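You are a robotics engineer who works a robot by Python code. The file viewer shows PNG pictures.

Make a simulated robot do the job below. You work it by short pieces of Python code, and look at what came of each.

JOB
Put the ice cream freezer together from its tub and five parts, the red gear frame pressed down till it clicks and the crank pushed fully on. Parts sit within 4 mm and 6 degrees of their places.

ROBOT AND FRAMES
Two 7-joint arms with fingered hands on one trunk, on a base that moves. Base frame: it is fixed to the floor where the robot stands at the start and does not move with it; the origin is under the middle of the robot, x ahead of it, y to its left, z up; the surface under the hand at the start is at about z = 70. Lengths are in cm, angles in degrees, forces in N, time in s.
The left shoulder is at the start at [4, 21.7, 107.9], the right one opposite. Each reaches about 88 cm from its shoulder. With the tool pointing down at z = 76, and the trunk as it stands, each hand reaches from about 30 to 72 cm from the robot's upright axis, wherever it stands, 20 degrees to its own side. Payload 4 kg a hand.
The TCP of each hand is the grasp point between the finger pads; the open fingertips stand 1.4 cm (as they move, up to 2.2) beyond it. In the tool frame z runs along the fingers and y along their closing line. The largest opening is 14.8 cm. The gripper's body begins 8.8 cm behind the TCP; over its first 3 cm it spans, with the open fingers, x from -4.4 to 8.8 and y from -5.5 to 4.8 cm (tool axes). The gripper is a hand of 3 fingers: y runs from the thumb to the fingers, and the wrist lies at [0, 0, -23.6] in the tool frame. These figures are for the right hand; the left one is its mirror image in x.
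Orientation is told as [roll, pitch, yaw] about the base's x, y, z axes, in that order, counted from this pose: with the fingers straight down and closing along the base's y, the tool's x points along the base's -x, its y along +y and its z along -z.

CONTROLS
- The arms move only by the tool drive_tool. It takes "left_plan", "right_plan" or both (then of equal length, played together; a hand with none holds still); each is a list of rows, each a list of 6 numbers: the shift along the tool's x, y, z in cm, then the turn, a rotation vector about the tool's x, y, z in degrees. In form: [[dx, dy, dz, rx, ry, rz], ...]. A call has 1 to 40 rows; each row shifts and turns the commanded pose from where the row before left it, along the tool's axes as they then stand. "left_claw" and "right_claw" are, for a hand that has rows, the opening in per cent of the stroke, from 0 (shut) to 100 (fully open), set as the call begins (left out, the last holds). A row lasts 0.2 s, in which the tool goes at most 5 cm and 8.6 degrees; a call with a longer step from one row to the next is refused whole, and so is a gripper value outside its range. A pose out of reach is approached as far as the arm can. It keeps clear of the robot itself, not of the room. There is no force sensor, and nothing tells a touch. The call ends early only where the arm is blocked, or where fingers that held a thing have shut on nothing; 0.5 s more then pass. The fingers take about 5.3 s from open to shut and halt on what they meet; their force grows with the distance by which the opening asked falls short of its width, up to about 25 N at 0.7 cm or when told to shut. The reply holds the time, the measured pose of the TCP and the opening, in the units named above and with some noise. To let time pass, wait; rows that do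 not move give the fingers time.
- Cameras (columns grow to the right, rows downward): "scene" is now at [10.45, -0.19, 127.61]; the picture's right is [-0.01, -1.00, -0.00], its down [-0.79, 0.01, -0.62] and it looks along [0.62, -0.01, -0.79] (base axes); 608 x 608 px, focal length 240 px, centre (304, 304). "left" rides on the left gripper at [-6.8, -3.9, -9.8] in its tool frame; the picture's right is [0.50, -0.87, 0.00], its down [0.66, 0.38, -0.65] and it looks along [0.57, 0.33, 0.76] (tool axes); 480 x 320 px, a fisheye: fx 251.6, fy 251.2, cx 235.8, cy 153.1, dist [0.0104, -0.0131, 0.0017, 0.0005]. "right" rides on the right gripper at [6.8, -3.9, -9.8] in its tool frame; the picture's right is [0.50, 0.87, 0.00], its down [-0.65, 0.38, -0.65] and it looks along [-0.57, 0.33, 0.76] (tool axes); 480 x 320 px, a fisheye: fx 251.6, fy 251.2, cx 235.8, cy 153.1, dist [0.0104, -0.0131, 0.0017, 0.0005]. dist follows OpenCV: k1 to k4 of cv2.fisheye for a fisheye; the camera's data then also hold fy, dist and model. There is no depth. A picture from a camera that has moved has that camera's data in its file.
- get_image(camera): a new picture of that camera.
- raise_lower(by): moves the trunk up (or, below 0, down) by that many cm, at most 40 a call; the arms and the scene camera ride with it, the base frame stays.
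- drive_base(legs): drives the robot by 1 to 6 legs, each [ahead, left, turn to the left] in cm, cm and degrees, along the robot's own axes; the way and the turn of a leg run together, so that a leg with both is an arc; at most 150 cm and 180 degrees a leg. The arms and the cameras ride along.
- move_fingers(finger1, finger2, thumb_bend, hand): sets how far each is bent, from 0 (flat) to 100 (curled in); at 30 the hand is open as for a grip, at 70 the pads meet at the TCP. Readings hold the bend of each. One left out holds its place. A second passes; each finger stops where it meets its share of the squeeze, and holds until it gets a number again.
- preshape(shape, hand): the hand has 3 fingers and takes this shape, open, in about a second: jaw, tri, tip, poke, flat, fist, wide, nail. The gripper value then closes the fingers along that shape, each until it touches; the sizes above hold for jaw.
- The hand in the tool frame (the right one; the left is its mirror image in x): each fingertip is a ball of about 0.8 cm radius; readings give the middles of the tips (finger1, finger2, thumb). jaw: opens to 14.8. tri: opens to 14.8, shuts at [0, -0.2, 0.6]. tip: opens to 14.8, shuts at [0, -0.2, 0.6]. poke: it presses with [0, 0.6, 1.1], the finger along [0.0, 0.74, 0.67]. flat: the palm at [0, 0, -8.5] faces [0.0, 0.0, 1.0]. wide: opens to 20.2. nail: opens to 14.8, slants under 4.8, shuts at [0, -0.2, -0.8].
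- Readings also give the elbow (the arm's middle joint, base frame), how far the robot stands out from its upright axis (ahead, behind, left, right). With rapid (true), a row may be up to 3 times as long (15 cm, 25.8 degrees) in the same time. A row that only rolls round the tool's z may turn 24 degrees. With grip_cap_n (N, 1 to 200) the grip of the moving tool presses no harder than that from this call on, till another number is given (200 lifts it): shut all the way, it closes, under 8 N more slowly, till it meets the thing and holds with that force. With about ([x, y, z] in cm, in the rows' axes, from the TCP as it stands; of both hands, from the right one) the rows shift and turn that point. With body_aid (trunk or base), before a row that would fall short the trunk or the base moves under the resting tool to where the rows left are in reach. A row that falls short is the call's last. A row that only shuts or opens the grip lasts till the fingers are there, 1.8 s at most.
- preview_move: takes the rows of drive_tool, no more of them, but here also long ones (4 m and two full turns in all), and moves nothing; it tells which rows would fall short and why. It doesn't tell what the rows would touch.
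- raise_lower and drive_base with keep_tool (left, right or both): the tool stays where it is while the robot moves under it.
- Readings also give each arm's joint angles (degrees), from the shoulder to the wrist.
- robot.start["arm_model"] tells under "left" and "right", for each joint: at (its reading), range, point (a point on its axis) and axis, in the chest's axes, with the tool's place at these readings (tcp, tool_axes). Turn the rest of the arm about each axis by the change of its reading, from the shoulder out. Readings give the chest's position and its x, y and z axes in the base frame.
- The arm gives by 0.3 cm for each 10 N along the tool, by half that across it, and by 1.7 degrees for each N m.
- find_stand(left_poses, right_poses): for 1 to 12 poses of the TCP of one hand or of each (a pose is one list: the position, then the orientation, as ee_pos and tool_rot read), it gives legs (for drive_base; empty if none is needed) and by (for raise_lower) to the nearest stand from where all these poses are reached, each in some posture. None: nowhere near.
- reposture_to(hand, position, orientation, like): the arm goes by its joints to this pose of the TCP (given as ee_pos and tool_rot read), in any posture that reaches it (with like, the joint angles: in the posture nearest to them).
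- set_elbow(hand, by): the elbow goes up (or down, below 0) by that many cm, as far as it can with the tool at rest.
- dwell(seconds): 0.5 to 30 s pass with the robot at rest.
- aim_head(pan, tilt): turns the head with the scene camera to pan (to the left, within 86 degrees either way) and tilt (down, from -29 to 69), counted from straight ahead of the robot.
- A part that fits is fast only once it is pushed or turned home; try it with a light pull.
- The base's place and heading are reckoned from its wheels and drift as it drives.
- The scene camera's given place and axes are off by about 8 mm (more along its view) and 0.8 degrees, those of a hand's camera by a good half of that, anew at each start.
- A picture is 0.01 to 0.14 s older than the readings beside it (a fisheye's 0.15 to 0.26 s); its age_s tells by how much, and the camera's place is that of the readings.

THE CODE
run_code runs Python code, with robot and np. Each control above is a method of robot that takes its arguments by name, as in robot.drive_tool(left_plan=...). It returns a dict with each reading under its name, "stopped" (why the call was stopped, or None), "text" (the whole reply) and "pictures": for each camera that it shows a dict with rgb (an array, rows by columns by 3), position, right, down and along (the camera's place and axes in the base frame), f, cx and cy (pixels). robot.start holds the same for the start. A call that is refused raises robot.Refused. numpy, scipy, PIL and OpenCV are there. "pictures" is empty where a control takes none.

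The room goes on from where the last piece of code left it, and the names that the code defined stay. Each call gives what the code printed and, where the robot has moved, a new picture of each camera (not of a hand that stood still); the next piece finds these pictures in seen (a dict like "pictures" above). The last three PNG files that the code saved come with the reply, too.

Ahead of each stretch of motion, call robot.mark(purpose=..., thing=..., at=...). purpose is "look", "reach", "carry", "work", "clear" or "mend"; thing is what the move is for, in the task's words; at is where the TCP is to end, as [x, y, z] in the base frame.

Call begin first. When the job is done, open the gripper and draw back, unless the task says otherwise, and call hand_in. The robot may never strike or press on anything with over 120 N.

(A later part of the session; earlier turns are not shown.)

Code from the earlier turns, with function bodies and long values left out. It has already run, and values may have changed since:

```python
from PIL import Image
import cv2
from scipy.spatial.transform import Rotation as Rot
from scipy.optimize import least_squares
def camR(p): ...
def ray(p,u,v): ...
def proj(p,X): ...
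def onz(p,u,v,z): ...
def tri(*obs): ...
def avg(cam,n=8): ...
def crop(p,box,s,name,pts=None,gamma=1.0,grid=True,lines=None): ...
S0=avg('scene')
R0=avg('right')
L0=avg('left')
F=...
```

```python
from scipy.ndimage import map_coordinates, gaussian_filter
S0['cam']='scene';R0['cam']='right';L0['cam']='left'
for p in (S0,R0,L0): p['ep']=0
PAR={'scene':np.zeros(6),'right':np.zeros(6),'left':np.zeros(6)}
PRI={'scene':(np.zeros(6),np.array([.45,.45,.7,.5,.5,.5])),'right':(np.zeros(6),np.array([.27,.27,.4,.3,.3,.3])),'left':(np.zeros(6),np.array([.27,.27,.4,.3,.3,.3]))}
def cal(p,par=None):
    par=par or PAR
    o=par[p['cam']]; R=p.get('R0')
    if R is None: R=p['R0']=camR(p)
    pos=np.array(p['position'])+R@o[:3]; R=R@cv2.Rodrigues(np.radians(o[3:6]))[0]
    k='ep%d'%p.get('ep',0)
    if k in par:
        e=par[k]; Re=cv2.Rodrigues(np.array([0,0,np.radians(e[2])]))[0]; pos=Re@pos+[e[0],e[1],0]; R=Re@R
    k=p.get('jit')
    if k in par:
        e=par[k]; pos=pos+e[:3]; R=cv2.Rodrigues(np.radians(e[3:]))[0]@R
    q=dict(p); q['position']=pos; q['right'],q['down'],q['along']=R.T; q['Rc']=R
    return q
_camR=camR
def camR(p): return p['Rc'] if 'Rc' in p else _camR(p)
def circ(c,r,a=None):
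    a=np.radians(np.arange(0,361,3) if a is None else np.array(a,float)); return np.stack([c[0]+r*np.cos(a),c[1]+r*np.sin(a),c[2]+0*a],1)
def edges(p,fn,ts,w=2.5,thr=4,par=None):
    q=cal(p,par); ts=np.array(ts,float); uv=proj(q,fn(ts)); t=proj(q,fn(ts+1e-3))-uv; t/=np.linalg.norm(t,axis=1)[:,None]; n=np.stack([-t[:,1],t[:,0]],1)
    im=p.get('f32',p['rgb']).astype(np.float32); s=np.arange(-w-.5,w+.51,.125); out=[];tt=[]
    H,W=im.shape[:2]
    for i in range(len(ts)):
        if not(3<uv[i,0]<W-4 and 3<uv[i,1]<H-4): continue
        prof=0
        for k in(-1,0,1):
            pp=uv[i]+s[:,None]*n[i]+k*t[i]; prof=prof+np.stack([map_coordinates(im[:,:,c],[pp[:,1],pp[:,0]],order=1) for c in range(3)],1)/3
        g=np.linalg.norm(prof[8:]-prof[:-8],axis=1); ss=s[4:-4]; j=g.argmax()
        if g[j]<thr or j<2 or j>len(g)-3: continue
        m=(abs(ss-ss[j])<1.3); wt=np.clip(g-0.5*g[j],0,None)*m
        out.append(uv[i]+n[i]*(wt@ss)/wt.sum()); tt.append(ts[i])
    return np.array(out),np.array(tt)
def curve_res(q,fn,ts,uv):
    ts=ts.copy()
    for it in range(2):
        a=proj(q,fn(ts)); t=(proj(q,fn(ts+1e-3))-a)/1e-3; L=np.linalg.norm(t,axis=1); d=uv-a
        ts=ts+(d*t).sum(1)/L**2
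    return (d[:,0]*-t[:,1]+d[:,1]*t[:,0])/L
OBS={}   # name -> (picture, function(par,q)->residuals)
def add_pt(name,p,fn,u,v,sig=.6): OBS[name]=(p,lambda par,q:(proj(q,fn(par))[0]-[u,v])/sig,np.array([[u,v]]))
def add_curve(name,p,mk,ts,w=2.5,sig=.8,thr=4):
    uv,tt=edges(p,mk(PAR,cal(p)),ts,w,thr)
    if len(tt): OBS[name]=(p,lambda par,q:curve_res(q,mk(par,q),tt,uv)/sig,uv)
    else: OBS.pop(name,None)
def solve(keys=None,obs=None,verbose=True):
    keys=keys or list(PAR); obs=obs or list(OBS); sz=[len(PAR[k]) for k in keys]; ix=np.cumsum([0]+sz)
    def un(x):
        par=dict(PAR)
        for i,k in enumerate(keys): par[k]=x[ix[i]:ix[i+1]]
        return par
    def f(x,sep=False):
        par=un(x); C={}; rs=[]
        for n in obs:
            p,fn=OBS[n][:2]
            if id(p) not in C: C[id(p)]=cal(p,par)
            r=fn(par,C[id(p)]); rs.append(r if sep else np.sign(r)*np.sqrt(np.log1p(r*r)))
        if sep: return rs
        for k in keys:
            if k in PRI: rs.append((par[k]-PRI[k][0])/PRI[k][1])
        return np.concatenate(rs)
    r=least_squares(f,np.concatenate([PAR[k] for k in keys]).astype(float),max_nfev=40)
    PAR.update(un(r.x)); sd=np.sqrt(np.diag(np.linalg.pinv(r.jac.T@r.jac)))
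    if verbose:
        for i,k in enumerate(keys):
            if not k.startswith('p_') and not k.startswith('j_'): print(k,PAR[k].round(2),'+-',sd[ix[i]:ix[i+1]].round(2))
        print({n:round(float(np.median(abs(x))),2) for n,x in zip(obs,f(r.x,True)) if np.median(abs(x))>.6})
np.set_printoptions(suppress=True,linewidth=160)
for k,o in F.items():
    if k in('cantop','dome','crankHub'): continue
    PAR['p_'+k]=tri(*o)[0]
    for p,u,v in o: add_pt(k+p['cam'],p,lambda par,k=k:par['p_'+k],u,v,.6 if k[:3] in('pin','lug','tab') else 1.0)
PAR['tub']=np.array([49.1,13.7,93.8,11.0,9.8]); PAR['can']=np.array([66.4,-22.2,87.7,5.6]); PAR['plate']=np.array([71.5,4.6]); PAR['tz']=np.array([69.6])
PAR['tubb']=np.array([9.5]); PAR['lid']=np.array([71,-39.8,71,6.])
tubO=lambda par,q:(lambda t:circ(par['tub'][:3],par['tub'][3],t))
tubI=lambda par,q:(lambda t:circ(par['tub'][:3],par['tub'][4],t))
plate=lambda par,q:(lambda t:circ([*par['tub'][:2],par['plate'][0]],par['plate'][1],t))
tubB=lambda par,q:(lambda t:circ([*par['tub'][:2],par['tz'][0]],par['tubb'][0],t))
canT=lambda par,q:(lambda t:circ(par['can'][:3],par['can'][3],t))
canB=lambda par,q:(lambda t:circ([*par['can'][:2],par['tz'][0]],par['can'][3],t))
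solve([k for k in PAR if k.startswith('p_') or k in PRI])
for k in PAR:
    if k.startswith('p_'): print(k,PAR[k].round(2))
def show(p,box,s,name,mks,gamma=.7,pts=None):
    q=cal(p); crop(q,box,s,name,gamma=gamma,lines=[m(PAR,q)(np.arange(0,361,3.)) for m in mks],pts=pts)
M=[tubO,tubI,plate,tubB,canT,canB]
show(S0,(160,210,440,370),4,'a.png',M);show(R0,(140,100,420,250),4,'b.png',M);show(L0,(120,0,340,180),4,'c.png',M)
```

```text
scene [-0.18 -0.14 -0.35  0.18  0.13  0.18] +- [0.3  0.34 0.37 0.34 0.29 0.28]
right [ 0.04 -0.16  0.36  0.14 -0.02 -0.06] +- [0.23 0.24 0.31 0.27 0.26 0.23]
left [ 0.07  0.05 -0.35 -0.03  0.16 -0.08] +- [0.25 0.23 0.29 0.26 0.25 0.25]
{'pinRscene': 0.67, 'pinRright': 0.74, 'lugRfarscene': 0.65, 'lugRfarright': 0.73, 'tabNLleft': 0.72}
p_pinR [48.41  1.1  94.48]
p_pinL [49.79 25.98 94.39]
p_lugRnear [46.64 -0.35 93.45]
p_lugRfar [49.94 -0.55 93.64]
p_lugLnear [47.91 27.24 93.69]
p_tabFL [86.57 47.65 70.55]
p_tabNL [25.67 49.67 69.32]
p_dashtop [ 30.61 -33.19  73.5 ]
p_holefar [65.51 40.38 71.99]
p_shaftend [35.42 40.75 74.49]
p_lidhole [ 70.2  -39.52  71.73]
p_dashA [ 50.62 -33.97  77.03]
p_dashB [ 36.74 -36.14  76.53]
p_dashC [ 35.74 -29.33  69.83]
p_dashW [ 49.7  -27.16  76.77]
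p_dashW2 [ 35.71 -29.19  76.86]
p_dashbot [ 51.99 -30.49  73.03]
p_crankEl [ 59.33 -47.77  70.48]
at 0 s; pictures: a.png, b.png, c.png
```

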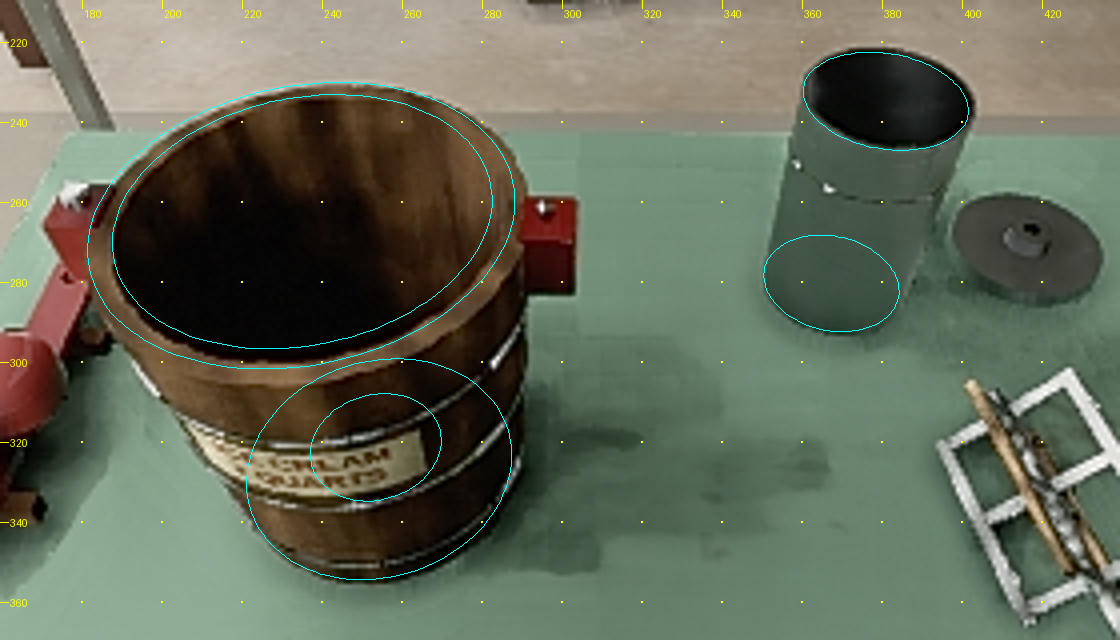

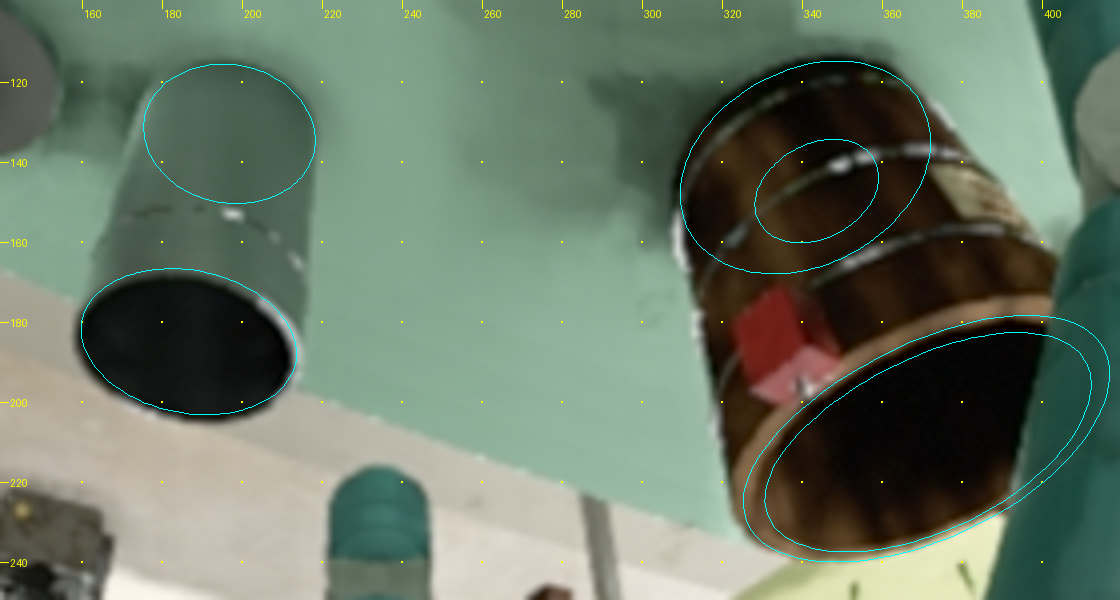

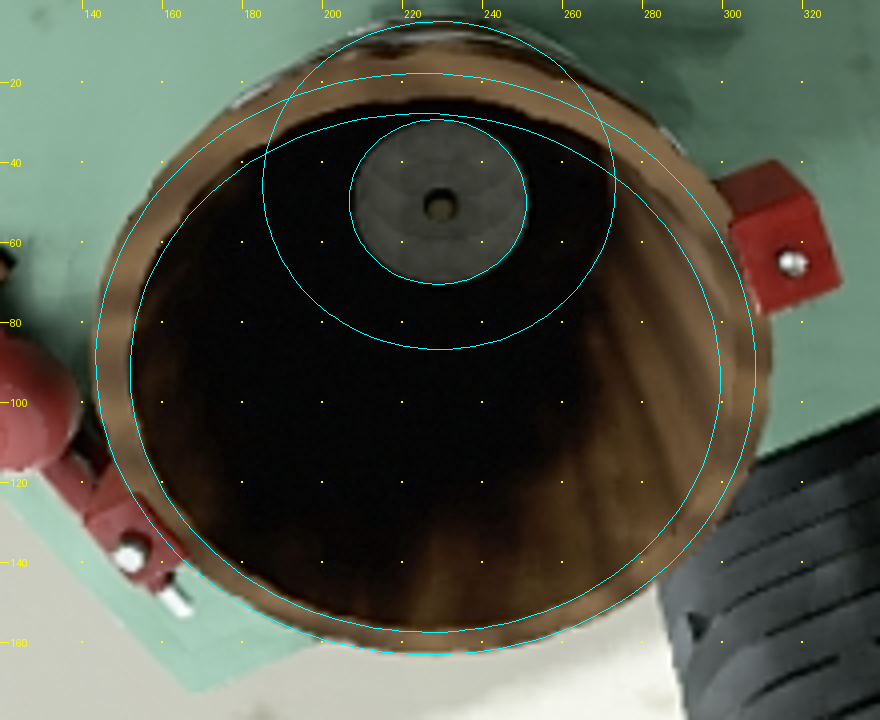

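```python
PAR['tub']=np.array([49.1,13.55,93.4,11.3,10.0]); PAR['can']=np.array([66.4,-22.3,88.1,5.65]); PAR['tz']=np.array([69.8])
A=lambda a,b,s=10:np.arange(a,b+.01,s)
PAR['table']=np.array([25.6,86.8,49.,-64.,0.])
def tedge(i):
    def mk(par,q):
        x0,x1,y1,y0,a=par['table']; z=par['tz'][0]; Rz=cv2.Rodrigues(np.array([0,0,np.radians(a)]))[0]
        def fn(t):
            t=np.array(t,float)
            X=np.stack([[x0,x1][i]+0*t,t,z+0*t],1) if i<2 else np.stack([t,[y1,y0][i-2]+0*t,z+0*t],1)
            return X@Rz.T
        return fn
    return mk
print([onz(cal(S0),u,v,69.8).round(1) for u,v in[(86,413),(176,242.3),(463,243.5),(572,419)]])
PAR['table'][3]=onz(cal(S0),572,419,69.8)[1]
for it,w in enumerate((2.5,1.5)):
    add_curve('tubO_S',S0,tubO,np.r_[A(-70,70)],w); add_curve('tubI_S',S0,tubI,A(70,240),w); add_curve('tubB_S',S0,tubB,A(150,240),w)
    add_curve('tubO_L',L0,tubO,np.r_[A(20,70),A(110,250),A(-70,-55)],w); add_curve('tubI_L',L0,tubI,A(-50,130),w); add_curve('plate_L',L0,plate,A(0,345,15),w)
    add_curve('tubO_R',R0,tubO,np.r_[A(-20,60),A(200,240)],w); add_curve('tubI_R',R0,tubI,A(200,290),w); add_curve('tubB_R',R0,tubB,A(190,310),w)
    add_curve('canT_S',S0,canT,A(0,345,15),w);add_curve('canT_R',R0,canT,A(0,345,15),w)
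    add_curve('canB_S',S0,canB,A(90,200,15),w);add_curve('canB_R',R0,canB,A(120,220,15),w)
    add_curve('tn_S',S0,tedge(0),np.r_[A(30,46,4),A(-46,-34,4)],w+1);add_curve('tf_S',S0,tedge(1),np.r_[A(-56,-40,4),A(-18,2,5),A(42,46,2)],w+1);add_curve('tl_S',S0,tedge(2),A(28,84,7),w+1);add_curve('tr_S',S0,tedge(3),A(28,84,7),w+1)
    add_curve('tn_L',L0,tedge(0),np.r_[A(38,46,4),A(-46,-28,4),A(-14,0,4)],w+1);add_curve('tl_L',L0,tedge(2),np.r_[A(28,54,5),A(74,84,5)],w+1)
    add_curve('tf_R',R0,tedge(1),np.r_[A(-54,-30,4),A(-8,36,5)],w+1);add_curve('tr_R',R0,tedge(3),A(46,56,3),w+1)
    solve(verbose=it==1)
for k in PAR:
    if k.startswith('p_'): print(k,PAR[k].round(2))
show(S0,(160,210,440,370),4,'a.png',M);show(R0,(140,100,420,250),4,'b.png',M);show(L0,(120,0,340,180),4,'c.png',M)
```

```text
[array([25.6, 49.3, 69.8]), array([87.6, 48.3, 69.8]), array([ 84.8, -62.4,  69.8]), array([ 22.4, -60.1,  69.8])]
code7:67: RuntimeWarning: invalid value encountered in sqrt
  PAR.update(un(r.x)); sd=np.sqrt(np.diag(np.linalg.pinv(r.jac.T@r.jac)))
scene [ 0.01 -0.13 -0.51  0.15 -0.1   0.04] +- [0.25 0.26 0.33 0.13 0.16 0.17]
right [ 0.1  -0.2   0.5   0.17  0.04 -0.06] +- [0.22 0.22 0.28 0.16 0.19 0.16]
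left [ 0.04  0.07 -0.49 -0.1   0.09  0.05] +- [0.25 0.22 0.26 0.17 0.18 0.16]
tub [49.01 13.57 93.28 11.58 10.24] +- [0.23 0.27 0.3  0.1  0.09]
can [ 66.3  -22.22  88.15   5.71] +- [0.33 0.25 0.35 0.06]
plate [71.61  4.53] +- [0.53 0.06]
tz [69.26] +- [0.48]
tubb [9.76] +- [0.11]
lid [1717046.82 -486558.46  -92053.12 -620422.78] +- [nan nan  0.  0.]
table [ 24.28  87.12  50.87 -60.53  -1.39] +- [0.28 0.48 0.58 0.56 0.21]
{'pinRscene': 0.78, 'pinRright': 0.94, 'tabFLscene': 0.79, 'dashWscene': 0.64}
p_pinR [48.37  1.09 94.45]
p_pinL [49.8  26.16 94.33]
p_lugRnear [46.58 -0.34 93.43]
p_lugRfar [49.88 -0.54 93.59]
p_lugLnear [47.91 27.43 93.63]
p_tabFL [86.95 48.08 70.12]
p_tabNL [25.47 50.11 68.98]
p_dashtop [ 30.56 -33.08  73.72]
p_holefar [65.64 40.7  71.69]
p_shaftend [35.32 41.09 74.26]
p_lidhole [ 70.09 -39.34  71.75]
p_dashA [ 50.48 -33.83  77.19]
p_dashB [ 36.68 -36.    76.75]
p_dashC [ 35.68 -29.24  70.03]
p_dashW [ 49.58 -27.06  76.84]
p_dashW2 [ 35.65 -29.11  77.04]
p_dashbot [ 51.86 -30.36  73.18]
p_crankEl [ 59.17 -47.51  70.66]
at 0 s; pictures: a.png, b.png, c.png
```

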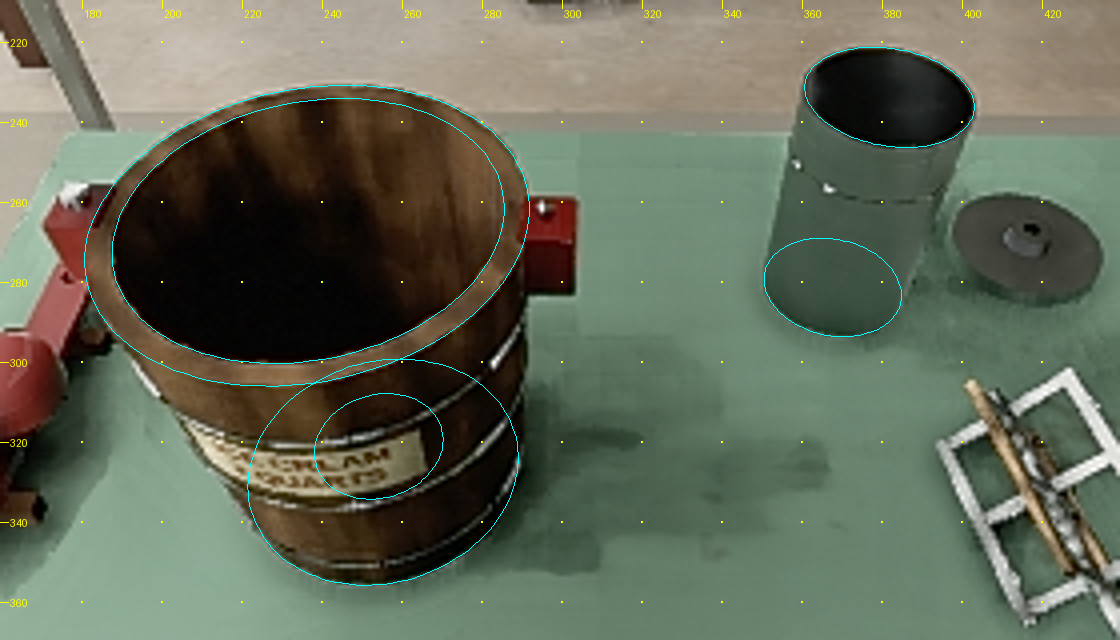

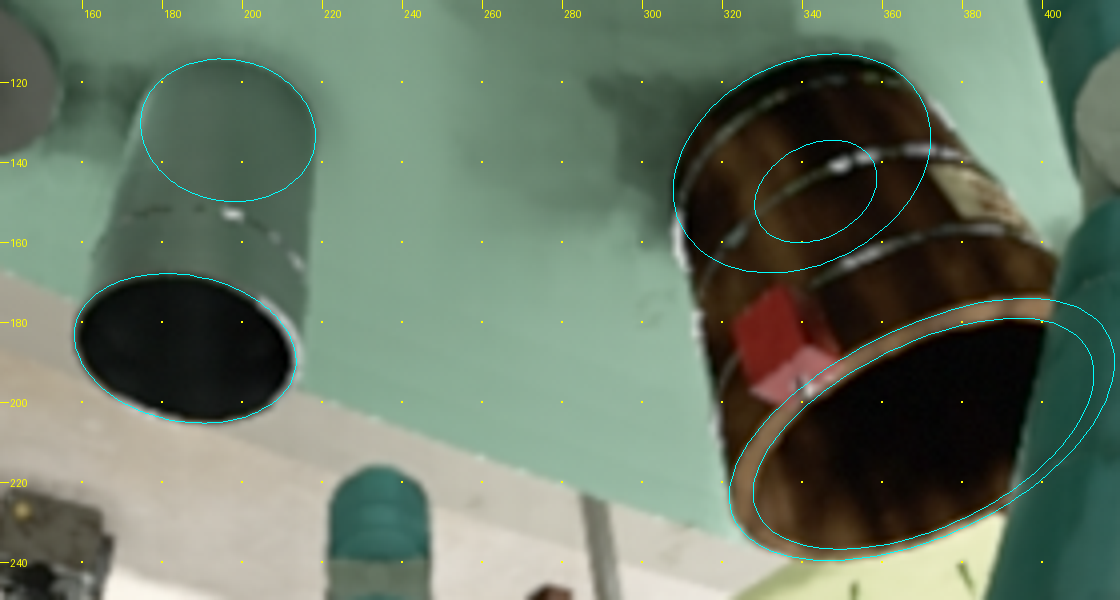

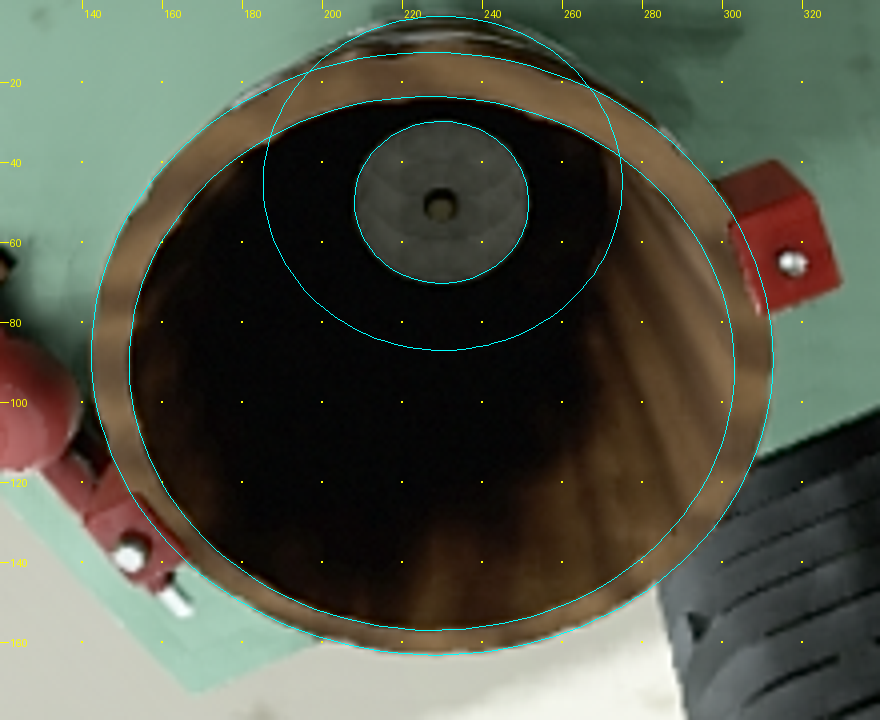

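```python
del PAR['lid']
from scipy.spatial.transform import Slerp
RD=np.diag([-1.,1,-1])
def Rrpy(r,p,y): return Rot.from_euler('xyz',[r,p,y],degrees=True).as_matrix()@RD
def rpy(R): return Rot.from_matrix(R@RD).as_euler('xyz',degrees=True)
def rv(ax,deg): ax=np.array(ax,float); return Rot.from_rotvec(ax/np.linalg.norm(ax)*np.radians(deg)).as_matrix()
AM=robot.start['arm_model']
def fk(h,q):
    m=AM[h]; R=np.eye(3); t=np.zeros(3); pts=[]
    for i in range(7):
        p=np.array(m['point'][i]); pts.append(R@p+t); a=np.array(m['axis'][i]); Ri=cv2.Rodrigues(a/np.linalg.norm(a)*np.radians(q[i]-m['at'][i]))[0]
        t=R@(p-Ri@p)+t; R=R@Ri
    return R@m['tcp']+t,R@np.array(m['tool_axes']).T,pts
def ik(h,pos,R,q0,chest=(0,0,108),head=0,w=.002):
    Rc=rv([0,0,1],head); pc=Rc.T@(np.array(pos)-chest); Rt=Rc.T@R; rg=np.array(AM[h]['range']); q0=np.clip(q0,rg[:,0]+2.1,rg[:,1]-2.1)
    def f(q):
        p,Rq,_=fk(h,q); return np.r_[p-pc,cv2.Rodrigues(Rq@Rt.T)[0].ravel()*30,w*(q-q0)]
    r=least_squares(f,q0,bounds=(rg[:,0]+2,rg[:,1]-2),max_nfev=60)
    return r.x,np.linalg.norm(r.fun[:6]),Rc@fk(h,r.x)[2][3]+chest
ST=robot.start
CMD={h:(np.array(ST[h+'_ee_pos']),Rrpy(*ST[h+'_tool_rot'])) for h in('left','right')}
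def path(p0,R0_,wps,step=3.,ang=7.):
    out=[];p,R=p0,R0_
    for w in wps:
        p1,R1=np.array(w[0],float),(R if w[1] is None else w[1]); st=w[2] if len(w)>2 else step
        r=Rot.from_matrix(R.T@R1).as_rotvec(); n=max(1,int(np.ceil(max(np.linalg.norm(p1-p)/st,np.degrees(np.linalg.norm(r))/ang)-1e-6)))
        for i in range(1,n+1): out.append((p+(p1-p)*i/n,R@Rot.from_rotvec(r*i/n).as_matrix()))
        p,R=p1,R1
    return out
def rows(p,R,poses):
    out=[]
    for p1,R1 in poses:
        out.append([float(x) for x in np.r_[R.T@(p1-p),np.degrees(Rot.from_matrix(R.T@R1).as_rotvec())]]); p,R=p1,R1
    return out
def prev(h,wps):
    print(robot.preview_move(**{h+'_plan':rows(*CMD[h],path(*CMD[h],wps,200,170))})['text'])
def rep(r,hs=('left','right')):
    global ST; ST=r
    print('t',r['t'],'stopped',r['stopped'],'chest',r['chest position'],'base',r['robot x, y, heading'])
    for h in hs: print(h,r[h+'_ee_pos'],r[h+'_tool_rot'],'cmd',CMD[h][0].round(2),rpy(CMD[h][1]).round(1),'w',r[h+'_grip_width'],'q',r[h+'_joint angles'],'elbow',r[h+'_elbow'],'tips',r[h+'_fingertips'],'bend',r[h+'_bend'])
def go(h,wps,claw=None,step=3.,ang=7.,quiet=False,**kw):
    global ST
    ps=path(*CMD[h],wps,step,ang); a={h+'_plan':rows(*CMD[h],ps)}
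    if claw is not None: a[h+'_claw']=claw
    r=robot.drive_tool(**a,**kw); CMD[h]=ps[-1]; ST=r
    if r['stopped']: print(r['text'])
    if not quiet: rep(r,(h,))
    return r
for y in(-90,-60,-30,0,30,60,90,120,150):
    q=np.array(AM['left']['at'])
    for s in np.linspace(0,1,5): q,e,el=ik('left',np.array([55.5,8.5,112.8])*(1-s)+s*np.array([53,40.6,74]),Rrpy(0,0,y*s),q)
    q2,e2,_=ik('left',[49,13.6,96],Rrpy(0,0,y),q)
    print(y,q.round(),round(e,2),el.round(),q2.round(),round(e2,2))
prev('right',[([66.3,-22.2,92],Rrpy(0,0,0)),([66.3,-22.2,85],None),([64,-20,95],None),([55,-8,112],None),([49,13.6,112],None),([49,13.6,87],None)])
print(robot.get_image(camera='left').keys())
```

```text
-90 [ 106.   47. -140.   83.  -90.   63. -170.] 1.15 [ 30.  47. 113.] [ 127.   24. -126.   97.  -81.   83. -148.] 0.0
-60 [  92.   52. -115.   79. -107.   80. -148.] 0.0 [ 28.  49. 108.] [ 115.   30. -106.   97. -101.  102. -118.] 0.0
-30 [  90.   53. -111.   79. -109.   82. -118.] 0.0 [ 28.  49. 107.] [ 113.   30. -103.   97. -103.  104.  -88.] 0.0
0 [  87.   53. -106.   79. -113.   86.  -89.] 0.0 [ 28.  49. 106.] [ 110.   31.  -99.   97. -108.  109.  -59.] 0.0
30 [  86.   54. -104.   79. -114.   87.  -60.] 0.0 [ 28.  49. 106.] [ 109.   31.  -97.   97. -109.  110.  -30.] 0.0
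60 [  85.   54. -102.   79. -115.   88.  -30.] 0.0 [ 28.  49. 105.] [ 108.   31.  -96.   97. -110.  112.   -0.] 0.0
90 [  83.   54.  -99.   79. -118.   90.   -1.] 0.0 [ 27.  49. 105.] [ 106.   31.  -93.   97. -113.  115.   29.] 0.0
120 [  81.   54.  -94.   79. -121.   92.   28.] 0.0 [ 27.  50. 104.] [ 104.   31.  -90.   97. -117.  118.   57.] 0.0
150 [  77.   54.  -89.   79. -124.   95.   56.] 0.0 [ 27.  50. 103.] [ 101.   31.  -86.   97. -121.  123.   86.] 0.0
right hand would fall short: row 5, 6 (row 5: the arm would meet the other arm; short by 15.1 cm and 0.0 degrees; the last pose is in reach with the trunk moved by 5.0 cm; with body_aid the robot looks for a place from which the rows are in reach)
right fingertips at the last pose, as now bent (base frame): [[41.8, 17.7, 86.3], [56.0, 17.7, 86.3], [48.9, 5.4, 86.3]]
dict_keys(['stopped', 'text', 'taken', 'pictures'])
at 0 s; pictures: scene
```

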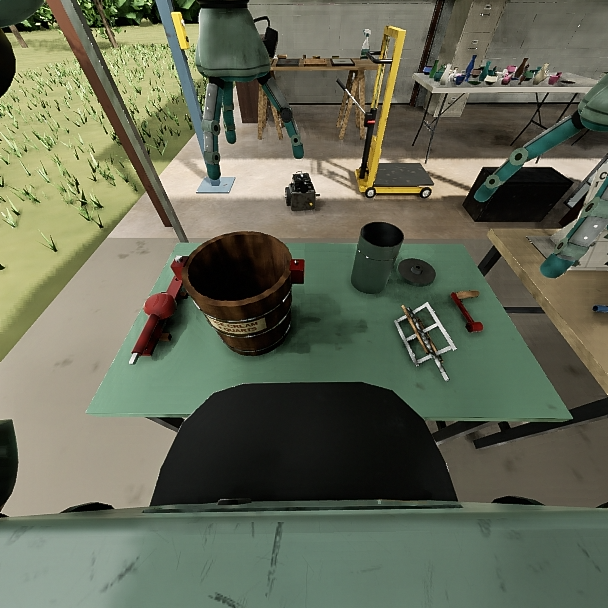

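```python
EP=0; NJ=0
def pic(cam,n=6):
    global NJ
    p=avg(cam,n); p['cam']=cam; p['ep']=EP; p['st']={k:v for k,v in ST.items() if k!='pictures'}; return p
robot.mark(purpose='reach',thing='red gear frame',at=[53,40.6,102])
go('left',[([54.3,24.5,107.4],Rrpy(0,0,60))],ang=8)
L1=pic('left')
go('left',[([53,40.6,102],Rrpy(0,0,120))],ang=8)
L2=pic('left'); S1=pic('scene')
crop(L1,(0,0,480,320),2,'a.png',gamma=.7)
crop(L2,(110,0,360,90),5,'b.png',gamma=.7)
show(L2,(140,120,380,320),4,'c.png',M)
```

```text
t 3.0 stopped None chest [0.15, -0.06, 107.95] base [-0.06, -0.12, -0.2]
left [54.02, 24.66, 107.33] [0.3, -0.3, 59.9] cmd [ 54.3  24.5 107.4] [ 0.  0. 60.] w 14.77 q [123.7, 33.9, -106.7, 74.9, -108.1, 124.8, -34.6] elbow [31.2, 39.64, 124.98] tips [[-7.08, 4.09, 0.62], [7.09, 4.2, 0.59], [0.04, -8.13, 0.59]] bend [30.0, 30.0, 30.0]
t 5.0 stopped None chest [0.24, 0.02, 107.92] base [-0.06, -0.12, -0.2]
left [52.75, 40.82, 102.24] [0.0, -0.2, 120.2] cmd [ 53.   40.6 102. ] [  0.   0. 120.] w 14.77 q [120.5, 50.8, -108.7, 74.5, -117.3, 124.9, 8.3] elbow [26.19, 48.16, 120.17] tips [[-7.08, 4.09, 0.62], [7.09, 4.2, 0.59], [0.04, -8.13, 0.59]] bend [30.0, 30.0, 30.0]
at 5 s; pictures: scene, left, a.png, b.png, c.png
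```

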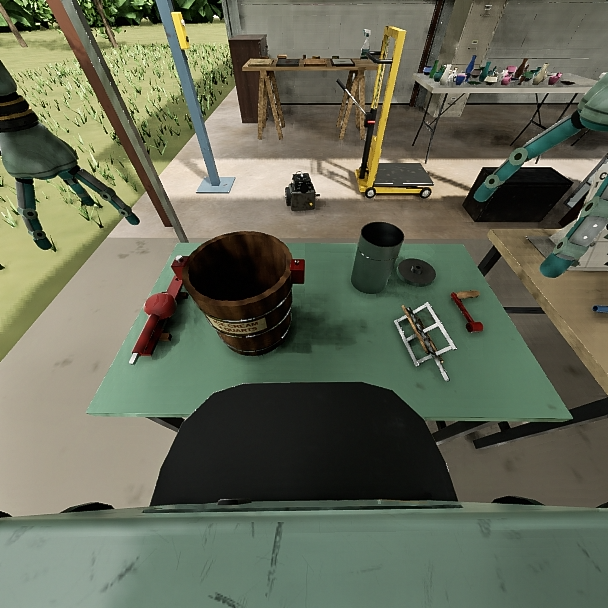

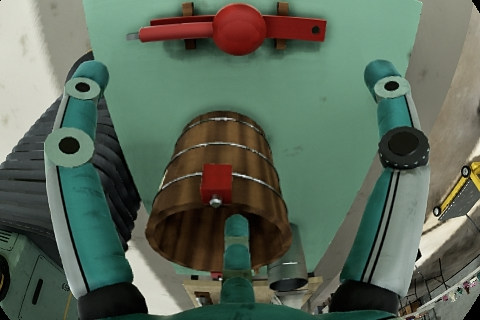

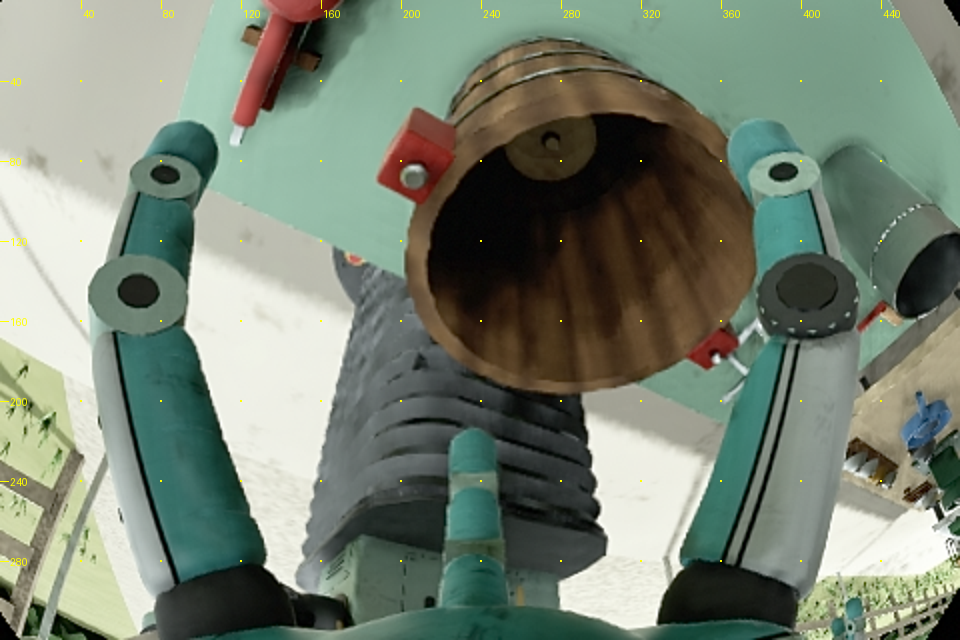

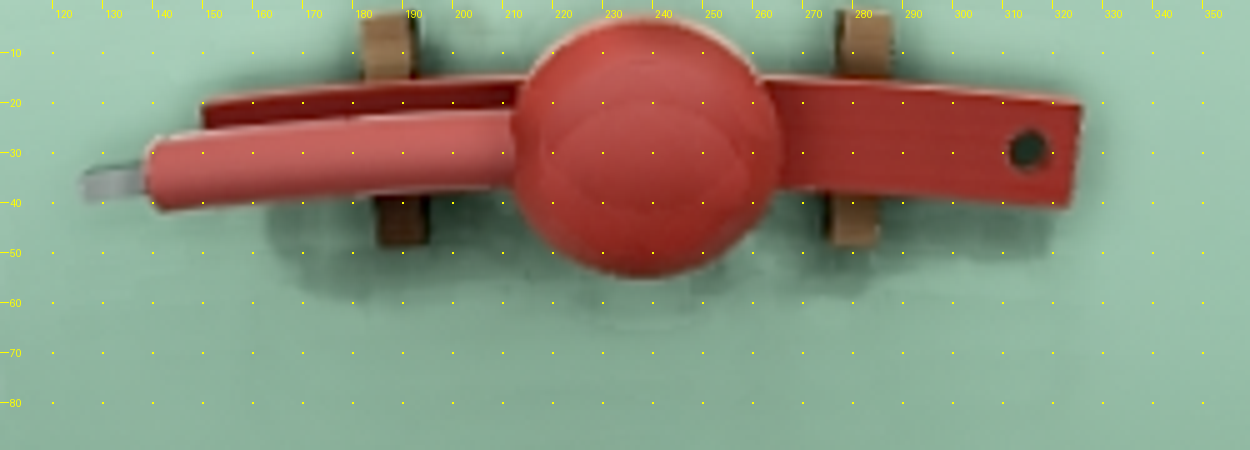

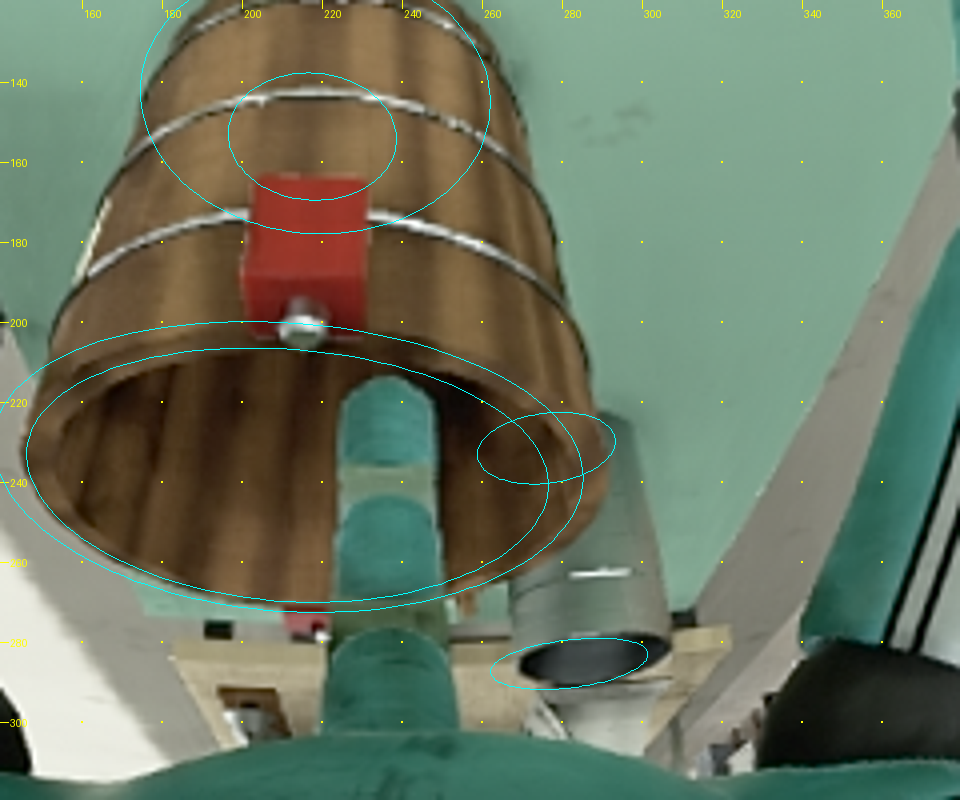

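```python
def camtool(p):
    h=p['cam']; s=1 if h=='right' else -1
    Rct=np.array([[0.5,s*.866,0],[-s*.6553,.378,-.654],[-s*.566,.327,.757]]).T; u,_,vt=np.linalg.svd(Rct); Rct=u@vt
    R=_camR(p)@Rct.T; return np.array(p['position'])-R@[s*6.8,-3.9,-9.8],R
for p in (L0,R0,L1,L2):
    t,R=camtool(p); print(p['position'],p['along'],t.round(2),rpy(R).round(2))
for i in range(3):
    r=robot.get_image(camera='left'); p=r['pictures']['left']; print(r['taken'],p['position'],p['along'],p['age_s'],np.abs(p['rgb'].astype(float)-L2['f32']).mean())
print(seen['left']['position'],seen['left']['along'])
print(S1['position'],S1['along'])
show(L1,(0,0,480,320),2,'a.png',M+[tedge(0),tedge(2)])
show(L2,(0,0,480,320),2,'b.png',M+[tedge(0),tedge(2)],pts=[PAR[k] for k in PAR if k.startswith('p_')])
```

```text
[ 62.28   4.69 122.44] [-0.566   0.3263 -0.757 ] [ 55.48   8.58 112.64] [-0.06 -0.   -0.01]
[ 28.23 -32.63 121.96] [ 0.566   0.3273 -0.7566] [ 35.03 -28.73 112.16] [0.02 0.01 0.  ]
[ 60.67  28.6  117.3 ] [-0.5669 -0.321  -0.7587] [ 53.88  24.74 107.48] [ 0.23 -0.33 59.95]
[ 52.72  48.74 111.87] [ 0.0017 -0.6511 -0.759 ] [ 52.76  40.94 102.04] [ -0.08  -0.19 120.18]
 [ 52.72  48.74 111.87] [ 0.0017 -0.6511 -0.759 ] 0.192 8.666970485079542
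 [ 52.72  48.74 111.87] [ 0.0017 -0.6511 -0.759 ] 0.192 2.6160221343371086
 [ 52.72  48.74 111.87] [ 0.0017 -0.6511 -0.759 ] 0.192 0.9145558568715609
[ 52.72  48.74 111.87] [ 0.0017 -0.6511 -0.759 ]
[ 10.43  -0.08 127.61] [ 0.6173 -0.0084 -0.7867]
at 5 s; pictures: a.png, b.png
```

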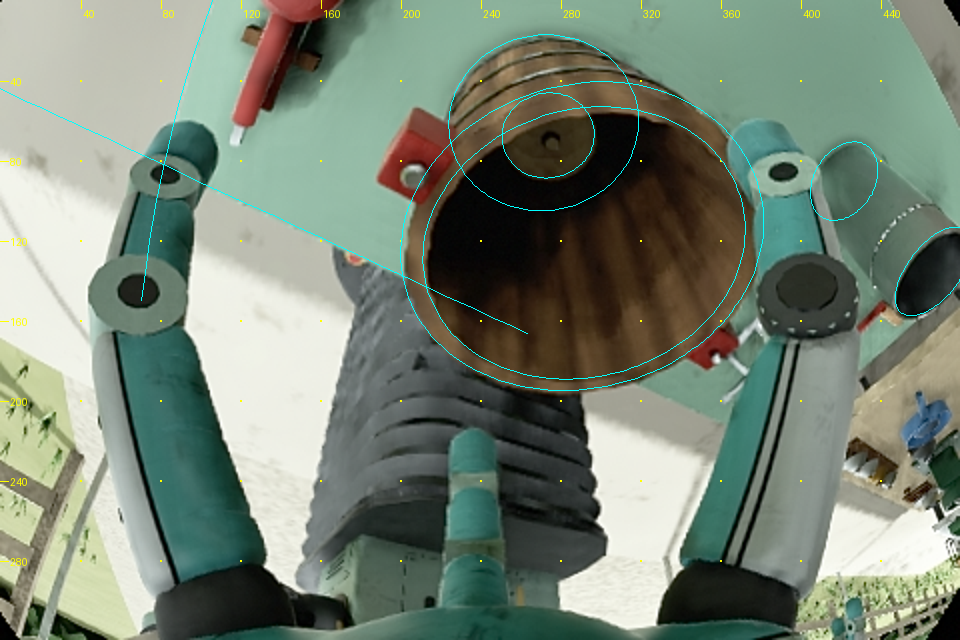

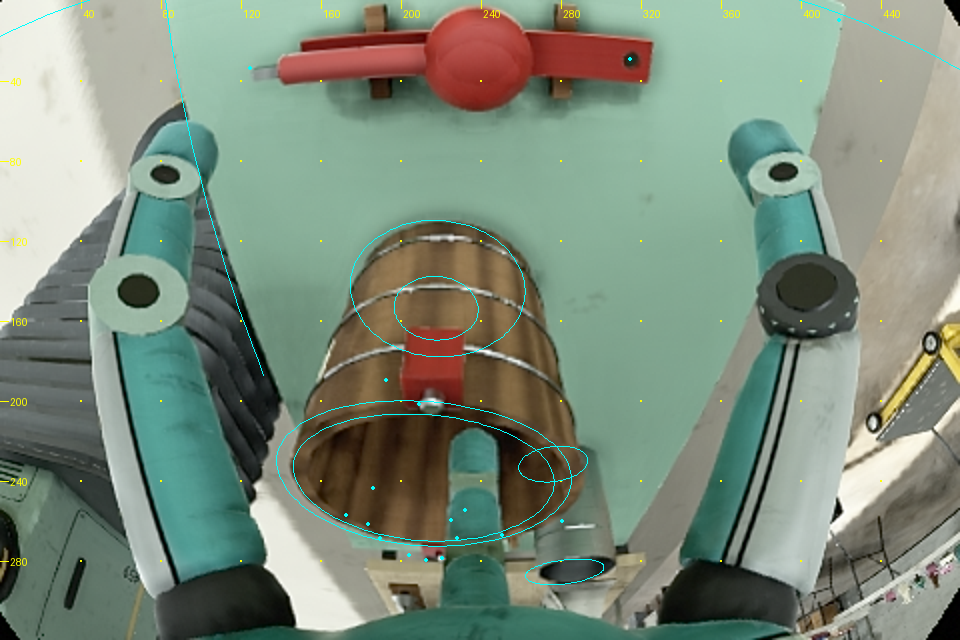

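```python
def spath(p0,R0_,wps,step=3.,ang=7.,smooth=True):
    # dense path in "row units", corners rounded, eased at both ends
    K=20; ps=[p0]; Rs=[R0_]; p,R=p0,R0_
    for w in wps:
        p1,R1=np.array(w[0],float),(R if w[1] is None else w[1]); st=w[2] if len(w)>2 else step
        r=Rot.from_matrix(R.T@R1).as_rotvec(); n=max(1,int(np.ceil(K*max(np.linalg.norm(p1-p)/st,np.degrees(np.linalg.norm(r))/ang))))
        for i in range(1,n+1): ps.append(p+(p1-p)*i/n); Rs.append(R@Rot.from_rotvec(r*i/n).as_matrix())
        p,R=p1,R1
    ps=np.array(ps); qs=Rot.from_matrix(np.array(Rs)).as_quat()
    for i in range(1,len(qs)):
        if qs[i]@qs[i-1]<0: qs[i]*=-1
    X=np.c_[ps,qs]
    if smooth and len(X)>2*K:
        W=2*K; X=np.r_[np.repeat(X[:1],W-1,0),X,np.repeat(X[-1:],W-1,0)]; X=np.stack([np.convolve(X[:,j],np.ones(W)/W,'valid') for j in range(7)],1)
    n=max(1,int(np.ceil((len(X)-1)/K))); idx=np.round(np.linspace(0,len(X)-1,n+1)).astype(int)[1:]
    return [(X[i,:3],Rot.from_quat(X[i,3:]).as_matrix()) for i in idx]
def go(h,wps,claw=None,step=3.,ang=7.,quiet=False,settle=1,**kw):
    global ST
    ps=spath(*CMD[h],wps,step,ang); ps=ps+[ps[-1]]*settle; a={h+'_plan':rows(*CMD[h],ps)}
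    if claw is not None: a[h+'_claw']=claw
    r=robot.drive_tool(**a,**kw); CMD[h]=ps[-1]; ST=r
    if r['stopped']: print(r['text'])
    if not quiet: rep(r,(h,))
    return r
robot.mark(purpose='reach',thing='can',at=[66.3,-22.2,85.5])
go('right',[([63,-22.9,98],Rrpy(0,0,0)),([66.3,-22.2,93],None)])
R1=pic('right'); L2=pic('left'); S1=pic('scene')
show(R1,(0,0,480,320),2,'a.png',M,gamma=.5)
show(L2,(0,0,480,320),2,'b.png',M,pts=[PAR[k] for k in PAR if k.startswith('p_')])
for p in (R1,L2):
    t,R=camtool(p); print(p['position'],p['along'],t.round(2),rpy(R).round(2))
```

```text
t 8.7 stopped None chest [0.17, 0.01, 108.06] base [-0.06, -0.12, -0.2]
right [66.32, -22.1, 92.93] [0.0, 0.1, -0.1] cmd [ 66.3 -22.2  93. ] [0. 0. 0.] w 14.79 q [99.1, 17.0, -94.2, 38.3, -123.2, 118.0, 71.5] elbow [39.49, -29.44, 113.32] tips [[7.06, 4.08, 0.59], [-7.11, 4.07, 0.6], [0.04, -8.26, 0.69]] bend [30.0, 30.0, 30.0]
[ 59.8  -26.03 102.73] [ 0.5651  0.3279 -0.7571] [ 66.59 -22.12  92.93] [ 0.09  0.09 -0.02]
[ 52.74  48.74 111.9 ] [ 0.0009 -0.6501 -0.7599] [ 52.78  40.95 102.06] [ -0.15  -0.24 120.08]
at 9 s; pictures: scene, right, a.png, b.png
```

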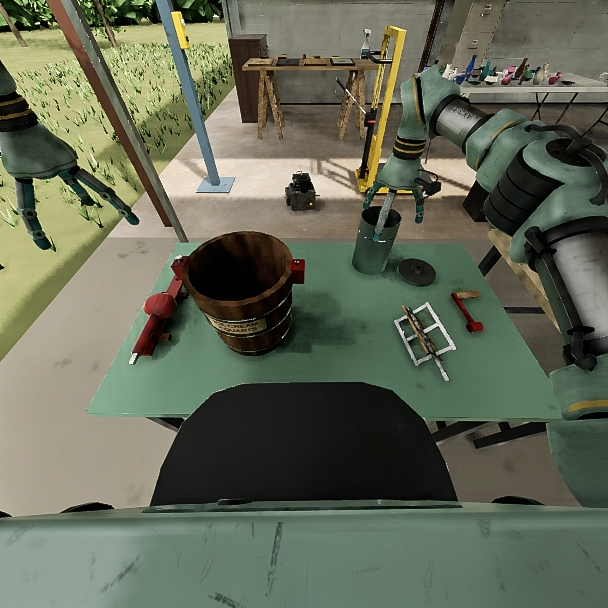

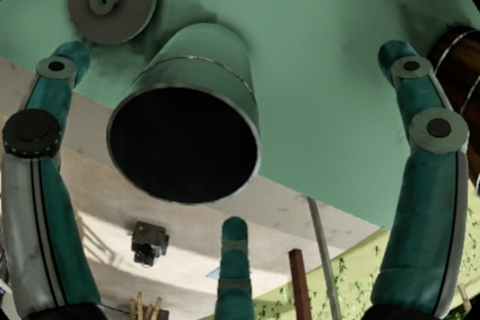

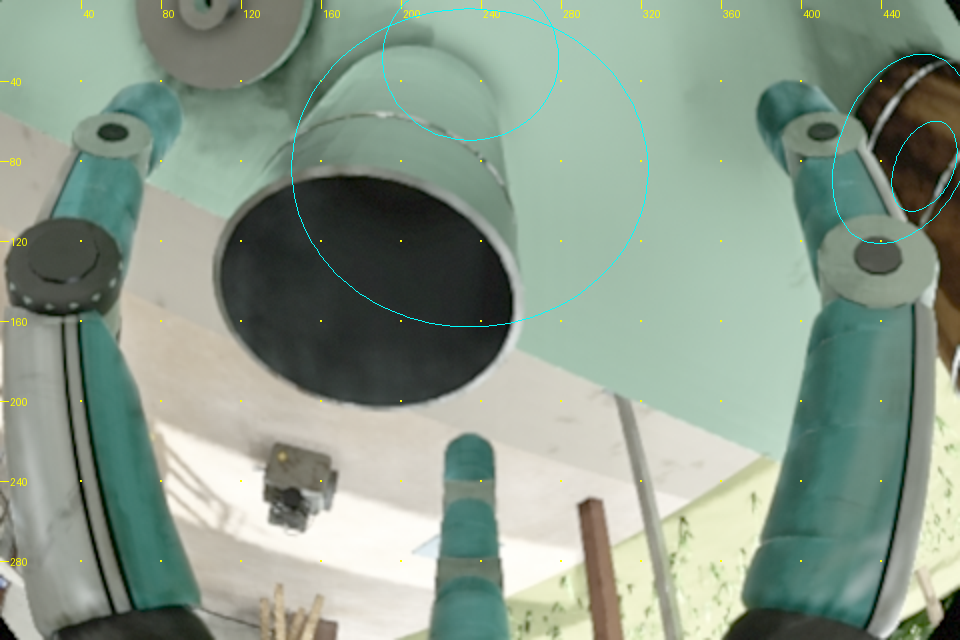

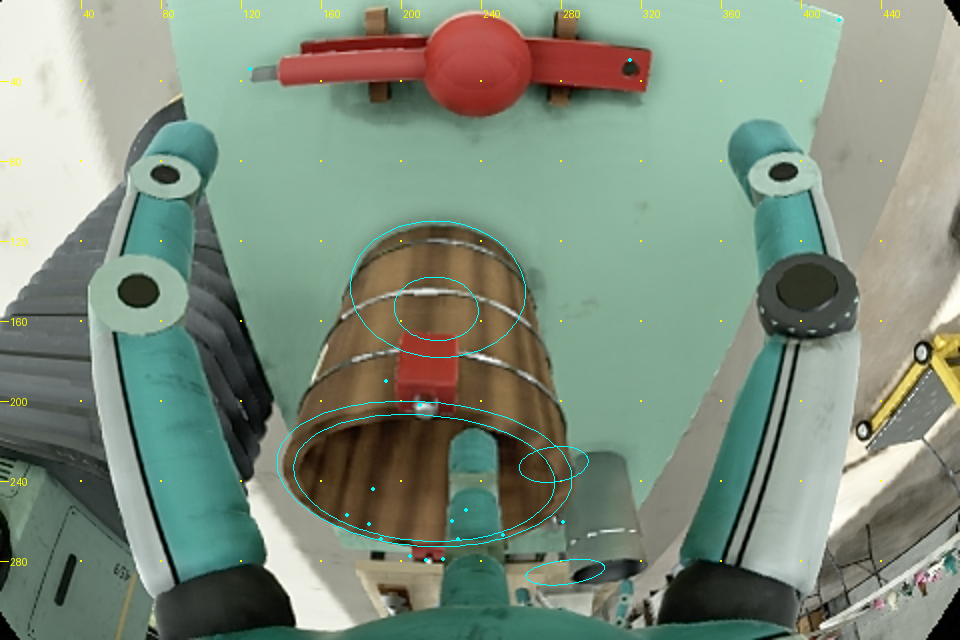

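```python
print(onz(cal(R1),183,140,88.15))
PAR['can2']=np.array(onz(cal(R1),185,150,88.15)[:2])
canT2=lambda par,q:(lambda t:circ([*par['can2'],par['can'][2]],par['can'][3],t))
canB2=lambda par,q:(lambda t:circ([*par['can2'],par['tz'][0]],par['can'][3],t))
pts=np.array([onz(cal(R1),u/2,v/2,88.15) for u,v in[(215,270),(350,168),(520,300),(390,408),(265,360),(460,205),(260,192)]])
r=least_squares(lambda c:np.linalg.norm(pts[:,:2]-c[:2],axis=1)-c[2],[72,-23,5.7]);print(r.x,r.fun)
PAR['can2']=r.x[:2]
show(R1,(60,0,300,220),4,'a.png',[canT2,canB2],gamma=.5)
show(S1,(320,160,510,400),4,'b.png',[canT2,canB2],pts=[PAR[k] for k in PAR if k.startswith('p_')])
d=np.abs(S1['f32']/S1['f32'][250:380,310:340].mean()-S0['f32']/S0['f32'][250:380,310:340].mean()).mean(2); Image.fromarray((d[200:420,80:580]*400).clip(0,255).astype(np.uint8)).resize((1000,440)).save('c.png')
prev('right',[([*PAR['can2'],93],None),([*PAR['can2'],85.5],None)])
```

```text
[ 71.15370704 -23.67531619  88.15      ]
[ 72.5441436  -23.2151035    5.85718931] [ 0.11369079 -0.01610364  0.0099151   0.10884717 -0.19305426 -0.07607531  0.05278014]
right hand would fall short: row 1, 2 (row 1: the arm is stretched; short by 4.4 cm and 0.0 degrees; no clear posture reaches the last pose from here; it does with the base 10.0 cm ahead and 0.0 to the left; it does with the tool turned by [0.0, -30.0, 0.0] degrees about the base axes; with body_aid the robot looks for a place from which the rows are in reach)
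right fingertips at the last pose, as now bent (base frame): [[65.4, -19.1, 84.9], [79.6, -19.1, 84.9], [72.5, -31.4, 84.9]]
at 9 s; pictures: scene, a.png, b.png, c.png
```

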